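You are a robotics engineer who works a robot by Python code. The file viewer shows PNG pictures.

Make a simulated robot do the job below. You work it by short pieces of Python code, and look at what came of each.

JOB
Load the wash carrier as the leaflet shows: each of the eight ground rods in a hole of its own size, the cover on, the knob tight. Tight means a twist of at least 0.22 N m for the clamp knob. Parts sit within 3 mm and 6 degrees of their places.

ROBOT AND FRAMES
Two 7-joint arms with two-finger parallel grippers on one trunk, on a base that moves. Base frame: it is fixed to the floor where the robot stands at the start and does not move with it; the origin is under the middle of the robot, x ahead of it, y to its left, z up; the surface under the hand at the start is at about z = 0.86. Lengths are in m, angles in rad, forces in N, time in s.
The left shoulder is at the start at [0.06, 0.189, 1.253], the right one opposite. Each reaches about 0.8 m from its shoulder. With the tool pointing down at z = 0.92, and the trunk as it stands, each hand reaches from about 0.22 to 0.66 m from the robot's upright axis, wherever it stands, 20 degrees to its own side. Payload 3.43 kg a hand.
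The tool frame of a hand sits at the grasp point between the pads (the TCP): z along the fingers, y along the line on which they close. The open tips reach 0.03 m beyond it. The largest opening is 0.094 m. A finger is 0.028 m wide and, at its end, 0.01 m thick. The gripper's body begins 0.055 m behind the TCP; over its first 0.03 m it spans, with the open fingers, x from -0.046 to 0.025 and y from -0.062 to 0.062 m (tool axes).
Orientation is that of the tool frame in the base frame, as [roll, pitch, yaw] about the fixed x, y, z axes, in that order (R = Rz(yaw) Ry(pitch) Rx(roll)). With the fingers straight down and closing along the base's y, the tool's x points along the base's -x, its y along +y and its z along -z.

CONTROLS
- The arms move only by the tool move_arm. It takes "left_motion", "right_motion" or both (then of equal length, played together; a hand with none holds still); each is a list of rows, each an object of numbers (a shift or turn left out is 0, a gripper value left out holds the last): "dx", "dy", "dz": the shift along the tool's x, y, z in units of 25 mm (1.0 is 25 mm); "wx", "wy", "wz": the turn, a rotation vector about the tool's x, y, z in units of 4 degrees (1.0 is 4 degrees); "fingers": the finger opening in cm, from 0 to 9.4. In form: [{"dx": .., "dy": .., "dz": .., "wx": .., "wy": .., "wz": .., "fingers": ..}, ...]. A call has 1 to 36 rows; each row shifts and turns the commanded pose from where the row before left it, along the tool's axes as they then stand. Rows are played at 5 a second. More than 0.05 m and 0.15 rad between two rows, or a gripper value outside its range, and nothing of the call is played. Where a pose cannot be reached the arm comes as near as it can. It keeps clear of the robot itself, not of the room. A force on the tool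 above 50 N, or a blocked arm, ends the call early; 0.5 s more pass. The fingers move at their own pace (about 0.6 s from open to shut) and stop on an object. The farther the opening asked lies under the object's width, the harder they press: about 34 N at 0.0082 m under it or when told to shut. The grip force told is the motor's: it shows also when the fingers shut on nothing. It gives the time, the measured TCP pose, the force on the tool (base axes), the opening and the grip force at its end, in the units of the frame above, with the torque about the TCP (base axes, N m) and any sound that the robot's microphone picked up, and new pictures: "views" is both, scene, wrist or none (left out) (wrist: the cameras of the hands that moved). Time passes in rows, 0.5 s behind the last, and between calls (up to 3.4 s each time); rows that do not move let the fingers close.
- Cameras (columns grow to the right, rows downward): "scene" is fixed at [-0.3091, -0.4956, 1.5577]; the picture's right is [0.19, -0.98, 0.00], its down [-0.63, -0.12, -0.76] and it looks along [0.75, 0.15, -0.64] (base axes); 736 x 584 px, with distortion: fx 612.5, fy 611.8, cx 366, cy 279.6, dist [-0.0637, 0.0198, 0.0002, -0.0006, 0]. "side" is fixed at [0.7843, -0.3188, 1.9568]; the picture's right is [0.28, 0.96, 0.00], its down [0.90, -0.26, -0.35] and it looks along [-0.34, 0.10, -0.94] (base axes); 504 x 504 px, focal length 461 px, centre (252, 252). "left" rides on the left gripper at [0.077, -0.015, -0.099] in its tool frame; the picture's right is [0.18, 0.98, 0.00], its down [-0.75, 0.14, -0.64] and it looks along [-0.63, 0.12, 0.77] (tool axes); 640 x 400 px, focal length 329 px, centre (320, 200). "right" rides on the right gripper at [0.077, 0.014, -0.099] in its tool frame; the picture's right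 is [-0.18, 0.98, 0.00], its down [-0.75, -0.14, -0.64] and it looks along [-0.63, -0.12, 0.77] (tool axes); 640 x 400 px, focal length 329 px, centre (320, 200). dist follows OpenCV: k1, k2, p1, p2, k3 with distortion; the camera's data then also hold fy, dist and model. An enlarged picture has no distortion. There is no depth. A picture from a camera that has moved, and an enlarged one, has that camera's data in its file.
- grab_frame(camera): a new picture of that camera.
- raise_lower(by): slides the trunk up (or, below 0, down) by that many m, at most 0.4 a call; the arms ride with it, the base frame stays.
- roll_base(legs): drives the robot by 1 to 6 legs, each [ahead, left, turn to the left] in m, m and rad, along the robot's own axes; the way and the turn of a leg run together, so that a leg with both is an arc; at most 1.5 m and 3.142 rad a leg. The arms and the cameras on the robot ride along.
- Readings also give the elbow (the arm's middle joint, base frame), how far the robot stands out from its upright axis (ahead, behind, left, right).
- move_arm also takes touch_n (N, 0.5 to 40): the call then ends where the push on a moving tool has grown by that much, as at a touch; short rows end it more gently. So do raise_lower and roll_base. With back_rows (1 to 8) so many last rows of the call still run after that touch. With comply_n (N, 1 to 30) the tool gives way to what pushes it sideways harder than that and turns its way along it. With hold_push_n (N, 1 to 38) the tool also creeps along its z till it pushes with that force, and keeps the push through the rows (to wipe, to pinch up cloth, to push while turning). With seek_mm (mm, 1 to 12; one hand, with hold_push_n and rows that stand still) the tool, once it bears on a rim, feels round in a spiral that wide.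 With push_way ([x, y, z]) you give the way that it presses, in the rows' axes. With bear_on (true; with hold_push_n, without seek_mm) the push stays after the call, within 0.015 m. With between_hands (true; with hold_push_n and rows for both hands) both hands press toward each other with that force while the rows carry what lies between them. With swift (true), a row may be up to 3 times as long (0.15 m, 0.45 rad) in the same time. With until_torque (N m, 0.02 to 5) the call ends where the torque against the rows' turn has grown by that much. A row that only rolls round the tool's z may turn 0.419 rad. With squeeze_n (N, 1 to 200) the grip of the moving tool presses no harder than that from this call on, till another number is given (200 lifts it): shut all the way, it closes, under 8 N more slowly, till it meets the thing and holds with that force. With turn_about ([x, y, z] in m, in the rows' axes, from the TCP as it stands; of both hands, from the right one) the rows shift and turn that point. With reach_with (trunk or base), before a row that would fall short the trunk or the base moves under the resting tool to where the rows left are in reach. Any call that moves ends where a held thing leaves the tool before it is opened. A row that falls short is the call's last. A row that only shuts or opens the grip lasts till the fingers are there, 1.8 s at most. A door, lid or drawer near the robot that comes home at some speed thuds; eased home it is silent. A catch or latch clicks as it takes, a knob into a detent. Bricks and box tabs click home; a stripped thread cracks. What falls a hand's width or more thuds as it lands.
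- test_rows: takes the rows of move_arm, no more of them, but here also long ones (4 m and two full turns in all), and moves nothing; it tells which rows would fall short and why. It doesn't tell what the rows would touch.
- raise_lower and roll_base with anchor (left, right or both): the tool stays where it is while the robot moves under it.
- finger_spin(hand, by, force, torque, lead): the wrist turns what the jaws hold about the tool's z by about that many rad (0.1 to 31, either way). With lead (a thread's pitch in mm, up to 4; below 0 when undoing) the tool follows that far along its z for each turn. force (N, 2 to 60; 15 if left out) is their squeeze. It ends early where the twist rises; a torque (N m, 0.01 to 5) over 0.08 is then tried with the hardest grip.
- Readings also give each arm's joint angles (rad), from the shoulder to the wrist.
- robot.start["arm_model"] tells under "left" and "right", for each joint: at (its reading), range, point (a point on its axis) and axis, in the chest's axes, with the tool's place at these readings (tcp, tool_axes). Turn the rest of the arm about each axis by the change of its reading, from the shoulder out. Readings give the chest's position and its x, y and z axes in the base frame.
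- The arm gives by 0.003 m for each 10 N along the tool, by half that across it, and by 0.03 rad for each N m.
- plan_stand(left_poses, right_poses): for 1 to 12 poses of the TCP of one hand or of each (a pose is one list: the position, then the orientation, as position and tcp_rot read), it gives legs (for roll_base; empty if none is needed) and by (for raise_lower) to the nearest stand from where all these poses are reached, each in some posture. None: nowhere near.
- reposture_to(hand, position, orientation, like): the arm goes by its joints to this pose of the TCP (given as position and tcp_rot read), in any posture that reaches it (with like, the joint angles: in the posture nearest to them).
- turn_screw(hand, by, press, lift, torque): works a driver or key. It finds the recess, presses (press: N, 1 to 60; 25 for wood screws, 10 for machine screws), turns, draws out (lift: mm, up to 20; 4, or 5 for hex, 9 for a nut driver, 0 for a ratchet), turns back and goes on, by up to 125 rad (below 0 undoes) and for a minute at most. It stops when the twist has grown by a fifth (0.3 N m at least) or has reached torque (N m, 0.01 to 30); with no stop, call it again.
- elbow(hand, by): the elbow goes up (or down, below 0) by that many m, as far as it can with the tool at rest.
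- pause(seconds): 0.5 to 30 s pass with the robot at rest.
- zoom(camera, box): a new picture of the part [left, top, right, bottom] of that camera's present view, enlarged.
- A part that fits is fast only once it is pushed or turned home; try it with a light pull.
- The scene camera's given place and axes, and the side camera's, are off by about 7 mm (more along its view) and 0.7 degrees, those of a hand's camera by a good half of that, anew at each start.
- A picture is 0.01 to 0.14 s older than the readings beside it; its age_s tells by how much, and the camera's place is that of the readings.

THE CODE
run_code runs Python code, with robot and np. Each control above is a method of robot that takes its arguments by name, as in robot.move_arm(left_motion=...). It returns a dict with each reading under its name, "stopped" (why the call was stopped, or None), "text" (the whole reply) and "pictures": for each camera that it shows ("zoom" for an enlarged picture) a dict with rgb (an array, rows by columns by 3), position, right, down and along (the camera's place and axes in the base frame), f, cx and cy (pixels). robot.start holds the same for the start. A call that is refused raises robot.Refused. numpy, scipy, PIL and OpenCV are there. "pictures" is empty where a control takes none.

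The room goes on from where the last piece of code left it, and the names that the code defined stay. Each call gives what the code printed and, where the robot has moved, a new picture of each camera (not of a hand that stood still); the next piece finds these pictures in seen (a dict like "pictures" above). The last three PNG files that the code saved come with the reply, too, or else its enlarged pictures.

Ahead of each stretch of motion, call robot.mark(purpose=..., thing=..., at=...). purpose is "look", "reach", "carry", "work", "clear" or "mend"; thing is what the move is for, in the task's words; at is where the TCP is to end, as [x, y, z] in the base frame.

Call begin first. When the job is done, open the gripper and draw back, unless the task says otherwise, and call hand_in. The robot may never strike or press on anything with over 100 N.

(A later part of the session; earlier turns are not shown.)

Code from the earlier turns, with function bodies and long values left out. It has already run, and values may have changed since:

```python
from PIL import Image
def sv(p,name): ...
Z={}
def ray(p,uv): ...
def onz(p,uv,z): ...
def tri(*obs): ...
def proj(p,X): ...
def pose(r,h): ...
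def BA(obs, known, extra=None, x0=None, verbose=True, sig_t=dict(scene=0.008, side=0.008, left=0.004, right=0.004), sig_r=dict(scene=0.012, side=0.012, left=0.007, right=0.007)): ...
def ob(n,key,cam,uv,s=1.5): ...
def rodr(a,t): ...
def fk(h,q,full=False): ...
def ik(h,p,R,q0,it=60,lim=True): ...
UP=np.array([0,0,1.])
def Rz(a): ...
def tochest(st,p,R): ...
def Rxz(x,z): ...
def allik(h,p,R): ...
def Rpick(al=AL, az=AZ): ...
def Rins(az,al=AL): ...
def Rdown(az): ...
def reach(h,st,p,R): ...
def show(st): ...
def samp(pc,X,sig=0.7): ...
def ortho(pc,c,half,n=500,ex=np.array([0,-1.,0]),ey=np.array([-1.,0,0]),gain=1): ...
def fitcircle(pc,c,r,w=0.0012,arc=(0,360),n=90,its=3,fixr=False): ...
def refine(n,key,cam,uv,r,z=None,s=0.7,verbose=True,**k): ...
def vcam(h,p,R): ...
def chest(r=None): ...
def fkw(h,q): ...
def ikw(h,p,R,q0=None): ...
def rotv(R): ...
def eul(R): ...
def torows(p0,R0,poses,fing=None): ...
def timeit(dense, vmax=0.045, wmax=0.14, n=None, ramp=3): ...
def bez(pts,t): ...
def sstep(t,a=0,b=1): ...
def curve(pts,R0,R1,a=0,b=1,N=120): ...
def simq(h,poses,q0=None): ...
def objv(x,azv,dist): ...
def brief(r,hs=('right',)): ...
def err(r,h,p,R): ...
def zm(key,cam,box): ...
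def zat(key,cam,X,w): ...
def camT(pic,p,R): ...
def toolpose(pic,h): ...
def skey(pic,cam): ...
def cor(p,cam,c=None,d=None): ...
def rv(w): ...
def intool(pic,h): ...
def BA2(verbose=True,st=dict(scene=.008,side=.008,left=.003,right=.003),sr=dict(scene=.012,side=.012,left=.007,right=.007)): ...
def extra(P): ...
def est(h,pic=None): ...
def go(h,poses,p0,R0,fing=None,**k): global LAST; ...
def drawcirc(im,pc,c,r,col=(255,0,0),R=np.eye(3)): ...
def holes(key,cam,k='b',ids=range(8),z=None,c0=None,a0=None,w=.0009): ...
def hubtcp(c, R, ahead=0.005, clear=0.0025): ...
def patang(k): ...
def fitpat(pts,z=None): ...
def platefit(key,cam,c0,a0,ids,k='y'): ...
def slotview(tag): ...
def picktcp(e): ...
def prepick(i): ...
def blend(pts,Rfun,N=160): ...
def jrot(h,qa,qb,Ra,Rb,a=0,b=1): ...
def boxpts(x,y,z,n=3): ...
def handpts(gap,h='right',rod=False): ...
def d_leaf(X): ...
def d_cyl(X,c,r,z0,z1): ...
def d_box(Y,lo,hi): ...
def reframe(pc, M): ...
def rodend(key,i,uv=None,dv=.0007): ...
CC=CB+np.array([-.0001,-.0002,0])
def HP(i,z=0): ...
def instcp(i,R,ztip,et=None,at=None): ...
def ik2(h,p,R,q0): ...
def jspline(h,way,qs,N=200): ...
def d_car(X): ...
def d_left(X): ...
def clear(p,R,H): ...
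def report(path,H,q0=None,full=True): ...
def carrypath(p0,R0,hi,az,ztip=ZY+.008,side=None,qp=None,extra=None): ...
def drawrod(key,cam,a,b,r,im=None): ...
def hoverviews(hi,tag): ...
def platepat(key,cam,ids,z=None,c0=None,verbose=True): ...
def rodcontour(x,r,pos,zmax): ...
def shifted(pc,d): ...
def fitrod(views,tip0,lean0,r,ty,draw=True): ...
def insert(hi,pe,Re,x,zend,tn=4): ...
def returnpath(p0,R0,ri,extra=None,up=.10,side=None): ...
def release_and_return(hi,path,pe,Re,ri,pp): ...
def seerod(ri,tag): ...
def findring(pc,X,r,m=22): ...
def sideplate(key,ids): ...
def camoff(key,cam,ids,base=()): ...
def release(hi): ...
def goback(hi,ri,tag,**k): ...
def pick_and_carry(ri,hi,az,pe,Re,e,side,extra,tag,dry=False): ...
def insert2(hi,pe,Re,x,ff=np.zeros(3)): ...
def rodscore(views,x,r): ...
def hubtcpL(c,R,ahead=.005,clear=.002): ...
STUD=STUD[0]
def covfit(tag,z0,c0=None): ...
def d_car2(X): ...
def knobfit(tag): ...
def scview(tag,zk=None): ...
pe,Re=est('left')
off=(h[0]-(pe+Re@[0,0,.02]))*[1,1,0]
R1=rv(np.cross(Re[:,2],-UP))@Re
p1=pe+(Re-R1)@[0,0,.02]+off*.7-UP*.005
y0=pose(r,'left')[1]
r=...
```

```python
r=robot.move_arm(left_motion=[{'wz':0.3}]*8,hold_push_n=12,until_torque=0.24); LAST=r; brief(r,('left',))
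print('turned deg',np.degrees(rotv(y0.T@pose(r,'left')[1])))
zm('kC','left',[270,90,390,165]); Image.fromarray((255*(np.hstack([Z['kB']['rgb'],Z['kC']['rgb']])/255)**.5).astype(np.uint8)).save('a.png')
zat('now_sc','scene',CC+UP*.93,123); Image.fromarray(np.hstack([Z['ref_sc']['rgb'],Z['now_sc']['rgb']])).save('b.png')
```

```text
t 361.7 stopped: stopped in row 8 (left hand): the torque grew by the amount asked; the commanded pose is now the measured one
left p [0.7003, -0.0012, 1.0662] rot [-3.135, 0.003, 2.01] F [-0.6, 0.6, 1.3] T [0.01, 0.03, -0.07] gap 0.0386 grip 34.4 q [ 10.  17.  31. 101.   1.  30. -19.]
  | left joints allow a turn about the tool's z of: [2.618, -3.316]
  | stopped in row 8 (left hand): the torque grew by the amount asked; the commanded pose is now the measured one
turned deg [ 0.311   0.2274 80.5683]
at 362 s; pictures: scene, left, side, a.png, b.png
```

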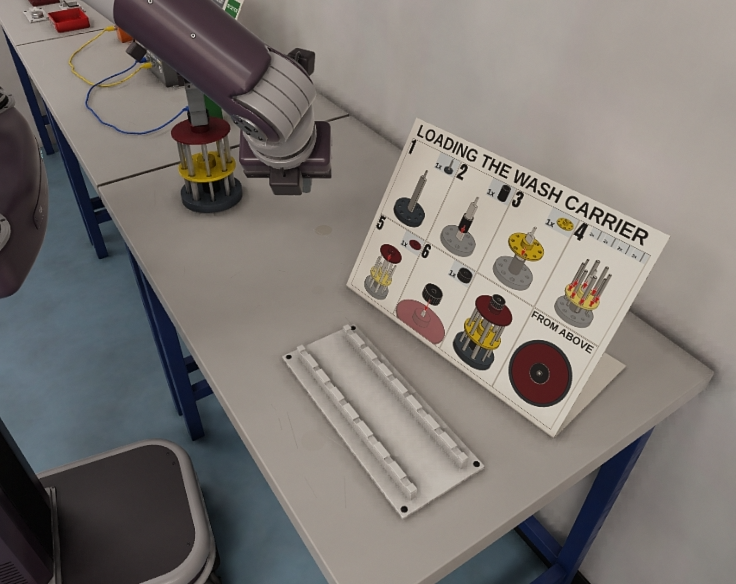

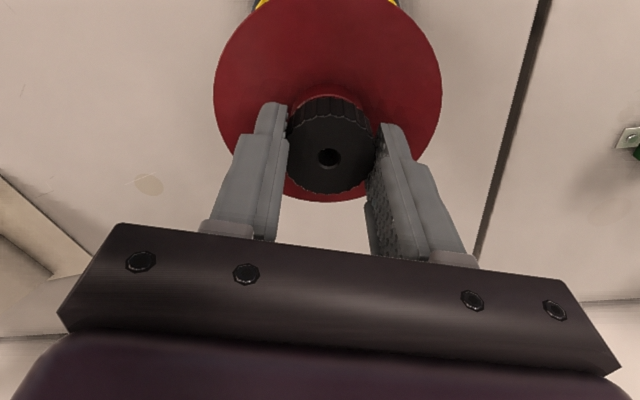

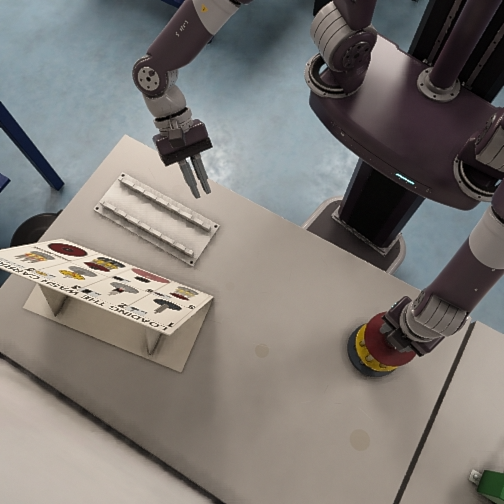

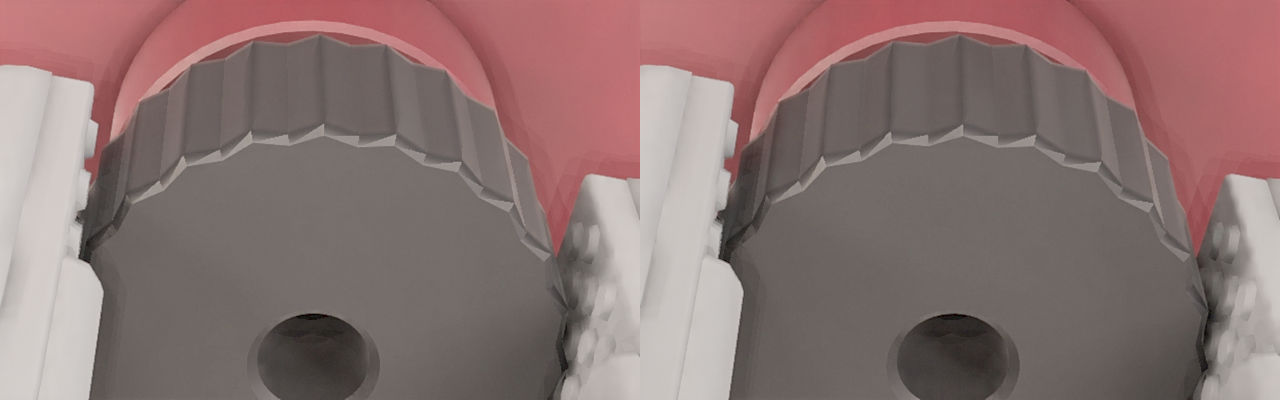

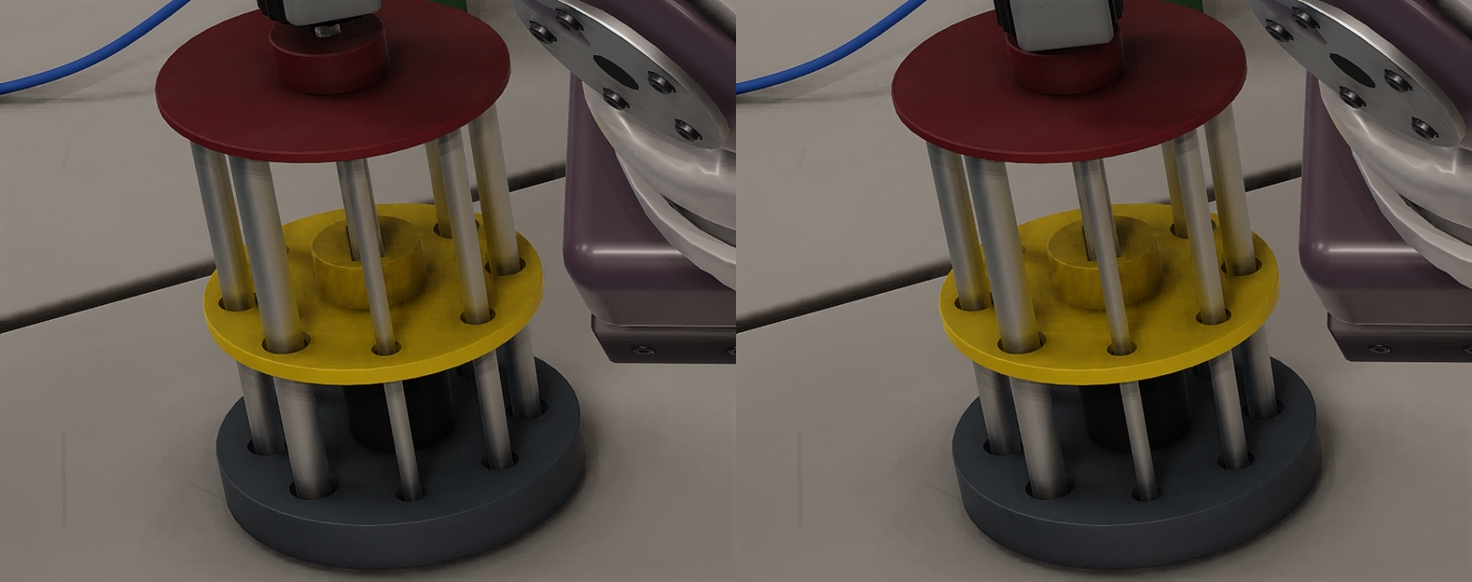

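```python
print(pose(LAST,'left'))
print(pose(LAST,'right'))
print(LAST.keys())
print(LAST['text'])
```

```text
(array([ 0.7003, -0.0012,  1.0662]), array([[-0.4252,  0.9051, -0.0047],
       [ 0.9051,  0.4252, -0.0055],
       [-0.003 , -0.0066, -1.    ]]))
(array([ 0.3222, -0.2989,  1.1644]), array([[ 0.7509,  0.1774,  0.6362],
       [ 0.1351, -0.9841,  0.1151],
       [ 0.6465, -0.0005, -0.7629]]))
dict_keys(['stopped', 'text', 'time_s', 'left_position', 'left_tcp_rot', 'left_contact_force', 'left_wrist_torque', 'left_finger_gap', 'left_grip_force', 'left_joint angles', 'left_elbow', 'right_position', 'right_tcp_rot', 'right_contact_force', 'right_wrist_torque', 'right_finger_gap', 'right_grip_force', 'right_joint angles', 'right_elbow', "left joints allow a turn about the tool's z of", 'trunk travel left (down, up)', 'robot x, y, heading', 'stands out', 'chest position', 'chest axes', 'stopped in row 8 (left hand)', 'pictures'])
time_s: 361.7
left_position: [0.7003, -0.0012, 1.0662]
left_tcp_rot: [-3.135, 0.003, 2.01]
left_contact_force: [-0.6, 0.6, 1.3]
left_wrist_torque: [0.01, 0.03, -0.07]
left_finger_gap: 0.0386
left_grip_force: 34.4
left_joint angles: [0.175, 0.304, 0.541, 1.761, 0.014, 0.532, -0.333]
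left_elbow: [0.589, 0.1251, 1.4878]
right_position: [0.3222, -0.2989, 1.1644]
right_tcp_rot: [-3.141, -0.703, 0.178]
right_contact_force: [0.7, 0.1, 1.2]
right_wrist_torque: [0.03, 0.01, -0.03]
right_finger_gap: 0.0118
right_grip_force: 0.0
right_joint angles: [0.447, 0.009, 0.944, 1.346, -2.304, -1.056, -2.119]
right_elbow: [0.1618, -0.098, 1.4747]
left joints allow a turn about the tool's z of: [2.618, -3.316]
trunk travel left (down, up): [-0.827, 0.163]
robot x, y, heading: [0.2652, 0.2033, -0.988]
stands out: [0.491, 0.243, 0.301, 0.412]
chest position: [0.2659, 0.2051, 1.2547]
chest axes: [[0.5525, -0.8335, -0.001], [0.8335, 0.5525, 0.0003], [0.0003, -0.001, 1.0]]
stopped in row 8 (left hand): the torque grew by the amount asked; the commanded pose is now the measured one
at 362 s; pictures: none, as the robot has not moved
```

```python
p0,R0=pose(LAST,'left')
end=np.array([0.665,0.085,1.185])
robot.mark(purpose='clear',thing='clamp knob',at=end.tolist())
path=timeit(curve([p0,p0+np.array([0,0,0.085]),p0+np.array([0,0,0.11]),end],R0,R0),vmax=0.03)
poses=[(p0,R0)]+path
fing=[6.5]+[None]*len(path)
print(len(poses),[np.round(p,3).tolist() for p,_ in poses])
r=go('left',poses,p0,R0,fing,views='both')
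```

```text
9 [[0.7, -0.001, 1.066], [0.7, -0.001, 1.076], [0.7, -0.001, 1.096], [0.699, 0.001, 1.126], [0.696, 0.01, 1.154], [0.687, 0.031, 1.173], [0.676, 0.058, 1.181], [0.669, 0.076, 1.184], [0.665, 0.085, 1.185]]
t 364.1 stopped: None
left p [0.6653, 0.0843, 1.1816] rot [-3.135, 0.005, 2.01] F [0.3, -0.3, -0.6] T [0.0, 0.01, 0.02] gap 0.0646 grip 0.1 q [ 17.  -8.  25. 118.   1.  44. -26.]
  | left joints allow a turn about the tool's z of: [2.443, -3.316]
at 364 s; pictures: scene, left, side
```

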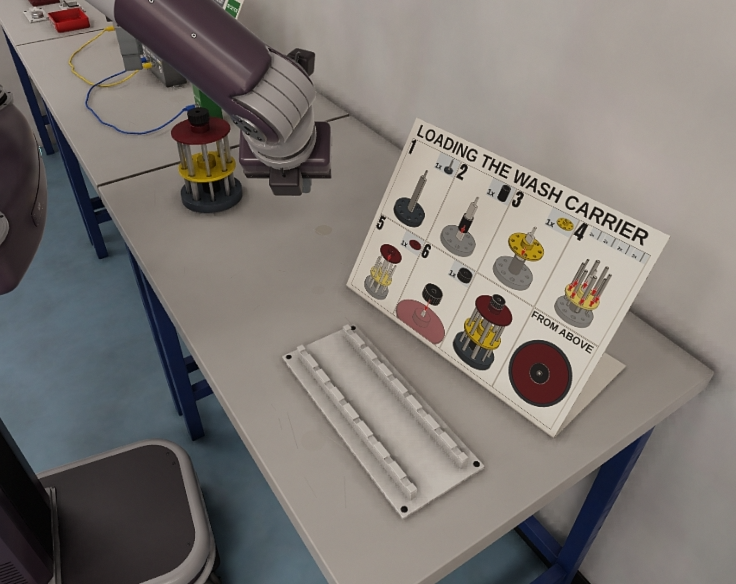

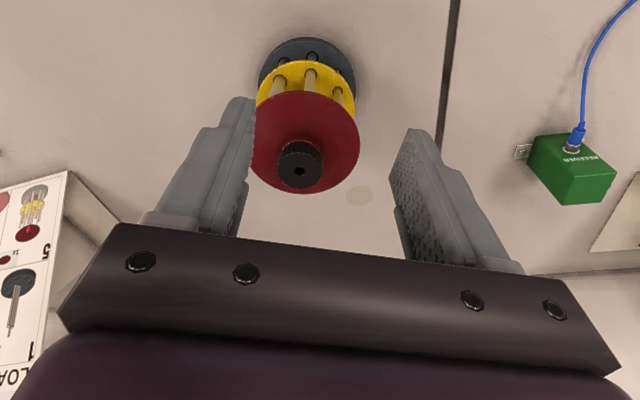

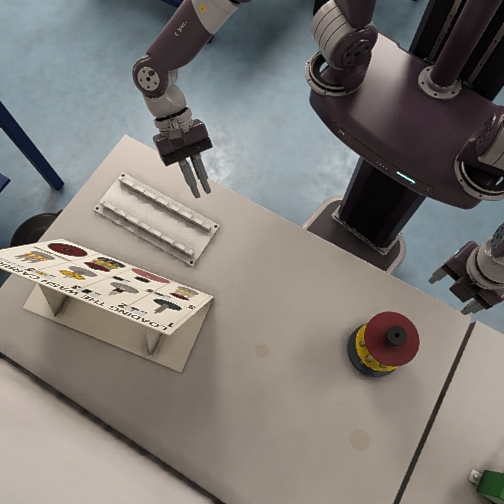

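```python
a=robot.zoom(camera='scene',box=[140,90,280,230])
b=robot.zoom(camera='side',box=[330,290,440,400])
c=robot.zoom(camera='scene',box=[340,110,680,440])
from PIL import Image
for n,x in (('f1.png',a),('f2.png',b),('f3.png',c)):
    Image.fromarray(x['pictures']['zoom']['rgb']).save(n)
```

```text
at 364 s; pictures: f1.png, f2.png, f3.png
```

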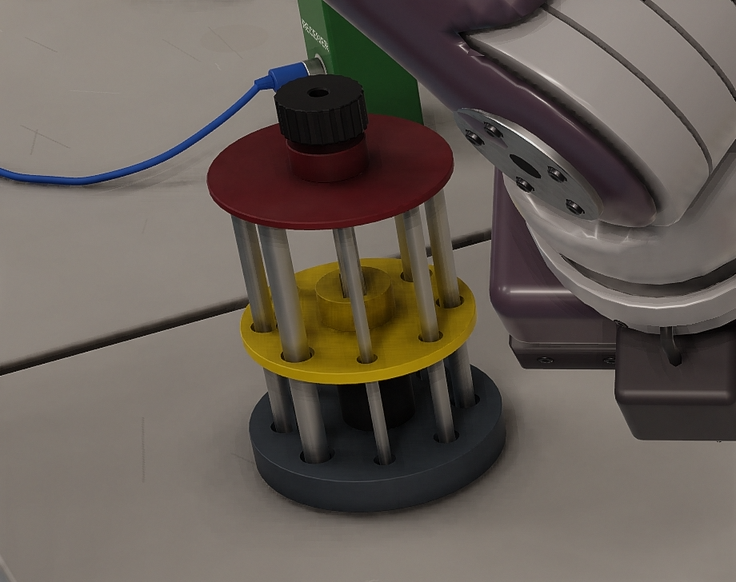

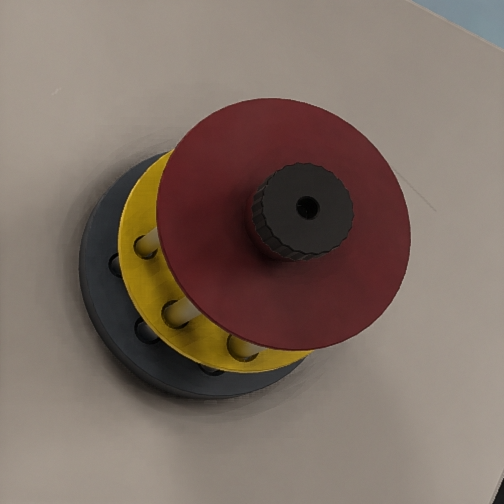

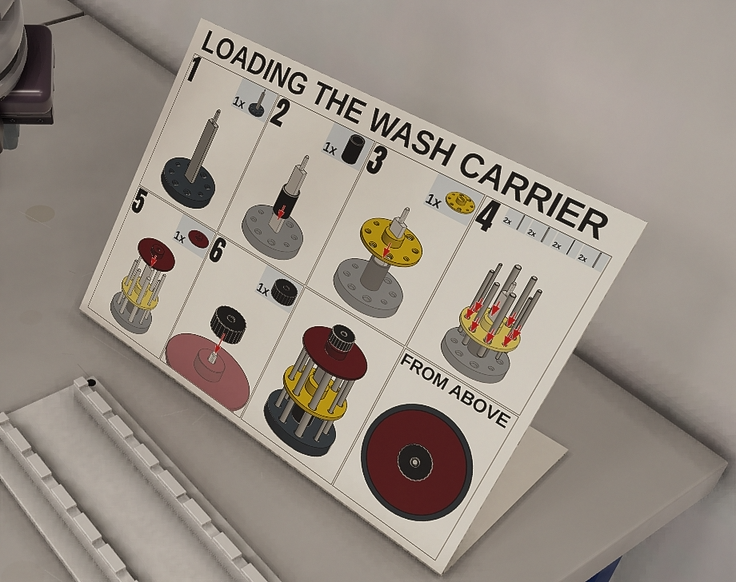

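```python
a=robot.zoom(camera='scene',box=[165,95,240,155])
b=robot.zoom(camera='left',box=[245,110,365,200])
c=robot.zoom(camera='scene',box=[445,280,525,375])
for n,x in (('f1.png',a),('f2.png',b),('f3.png',c)):
    im=x['pictures']['zoom']['rgb'].astype(float)/255
    Image.fromarray((255*im**0.6).astype(np.uint8)).save(n)
print(STUD, CC)
```

```text
[0.7002 0.0003 1.0386] [ 0.7    -0.0002  0.    ]
at 364 s; pictures: f1.png, f2.png, f3.png
```

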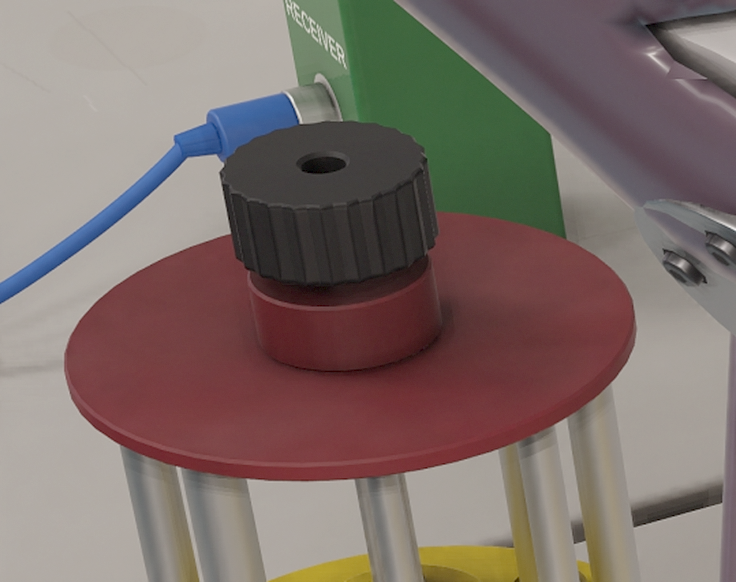

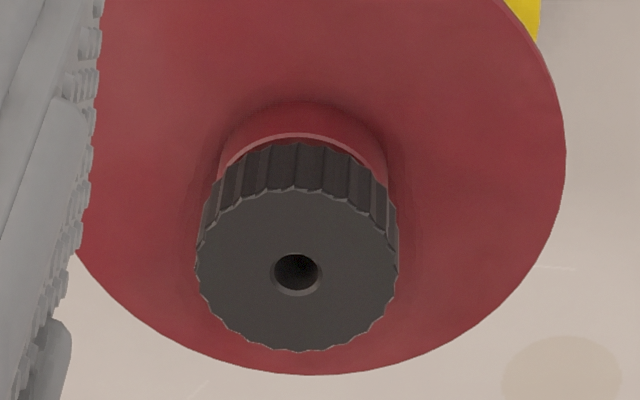

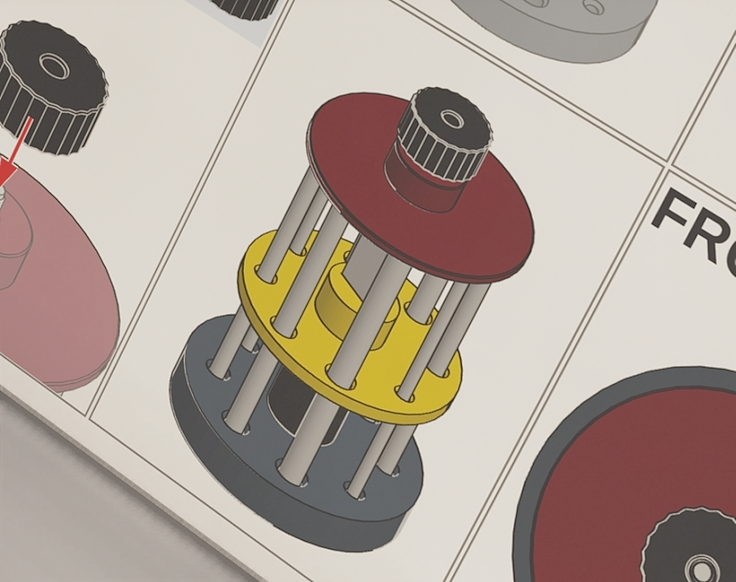

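```python
c=robot.zoom(camera='scene',box=[478,288,512,316])
d=robot.zoom(camera='scene',box=[408,275,458,330])
for n,x in (('f1.png',c),('f2.png',d)):
    im=x['pictures']['zoom']['rgb'].astype(float)/255
    Image.fromarray((255*im**0.6).astype(np.uint8)).save(n)
```

```text
at 364 s; pictures: f1.png, f2.png
```

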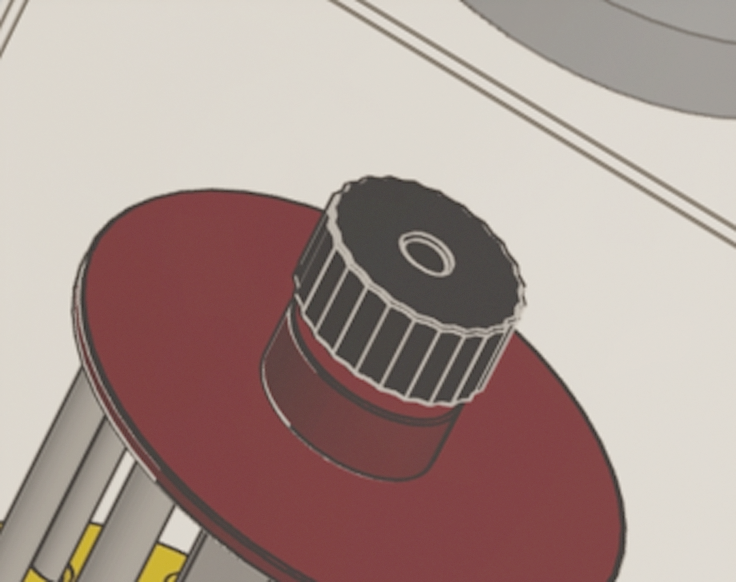

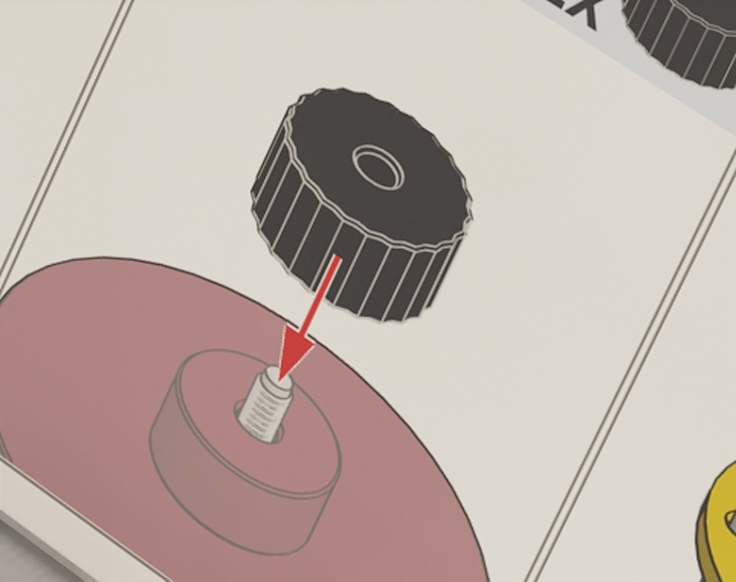

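Request:
hand_in()

```text
Handed in.
```

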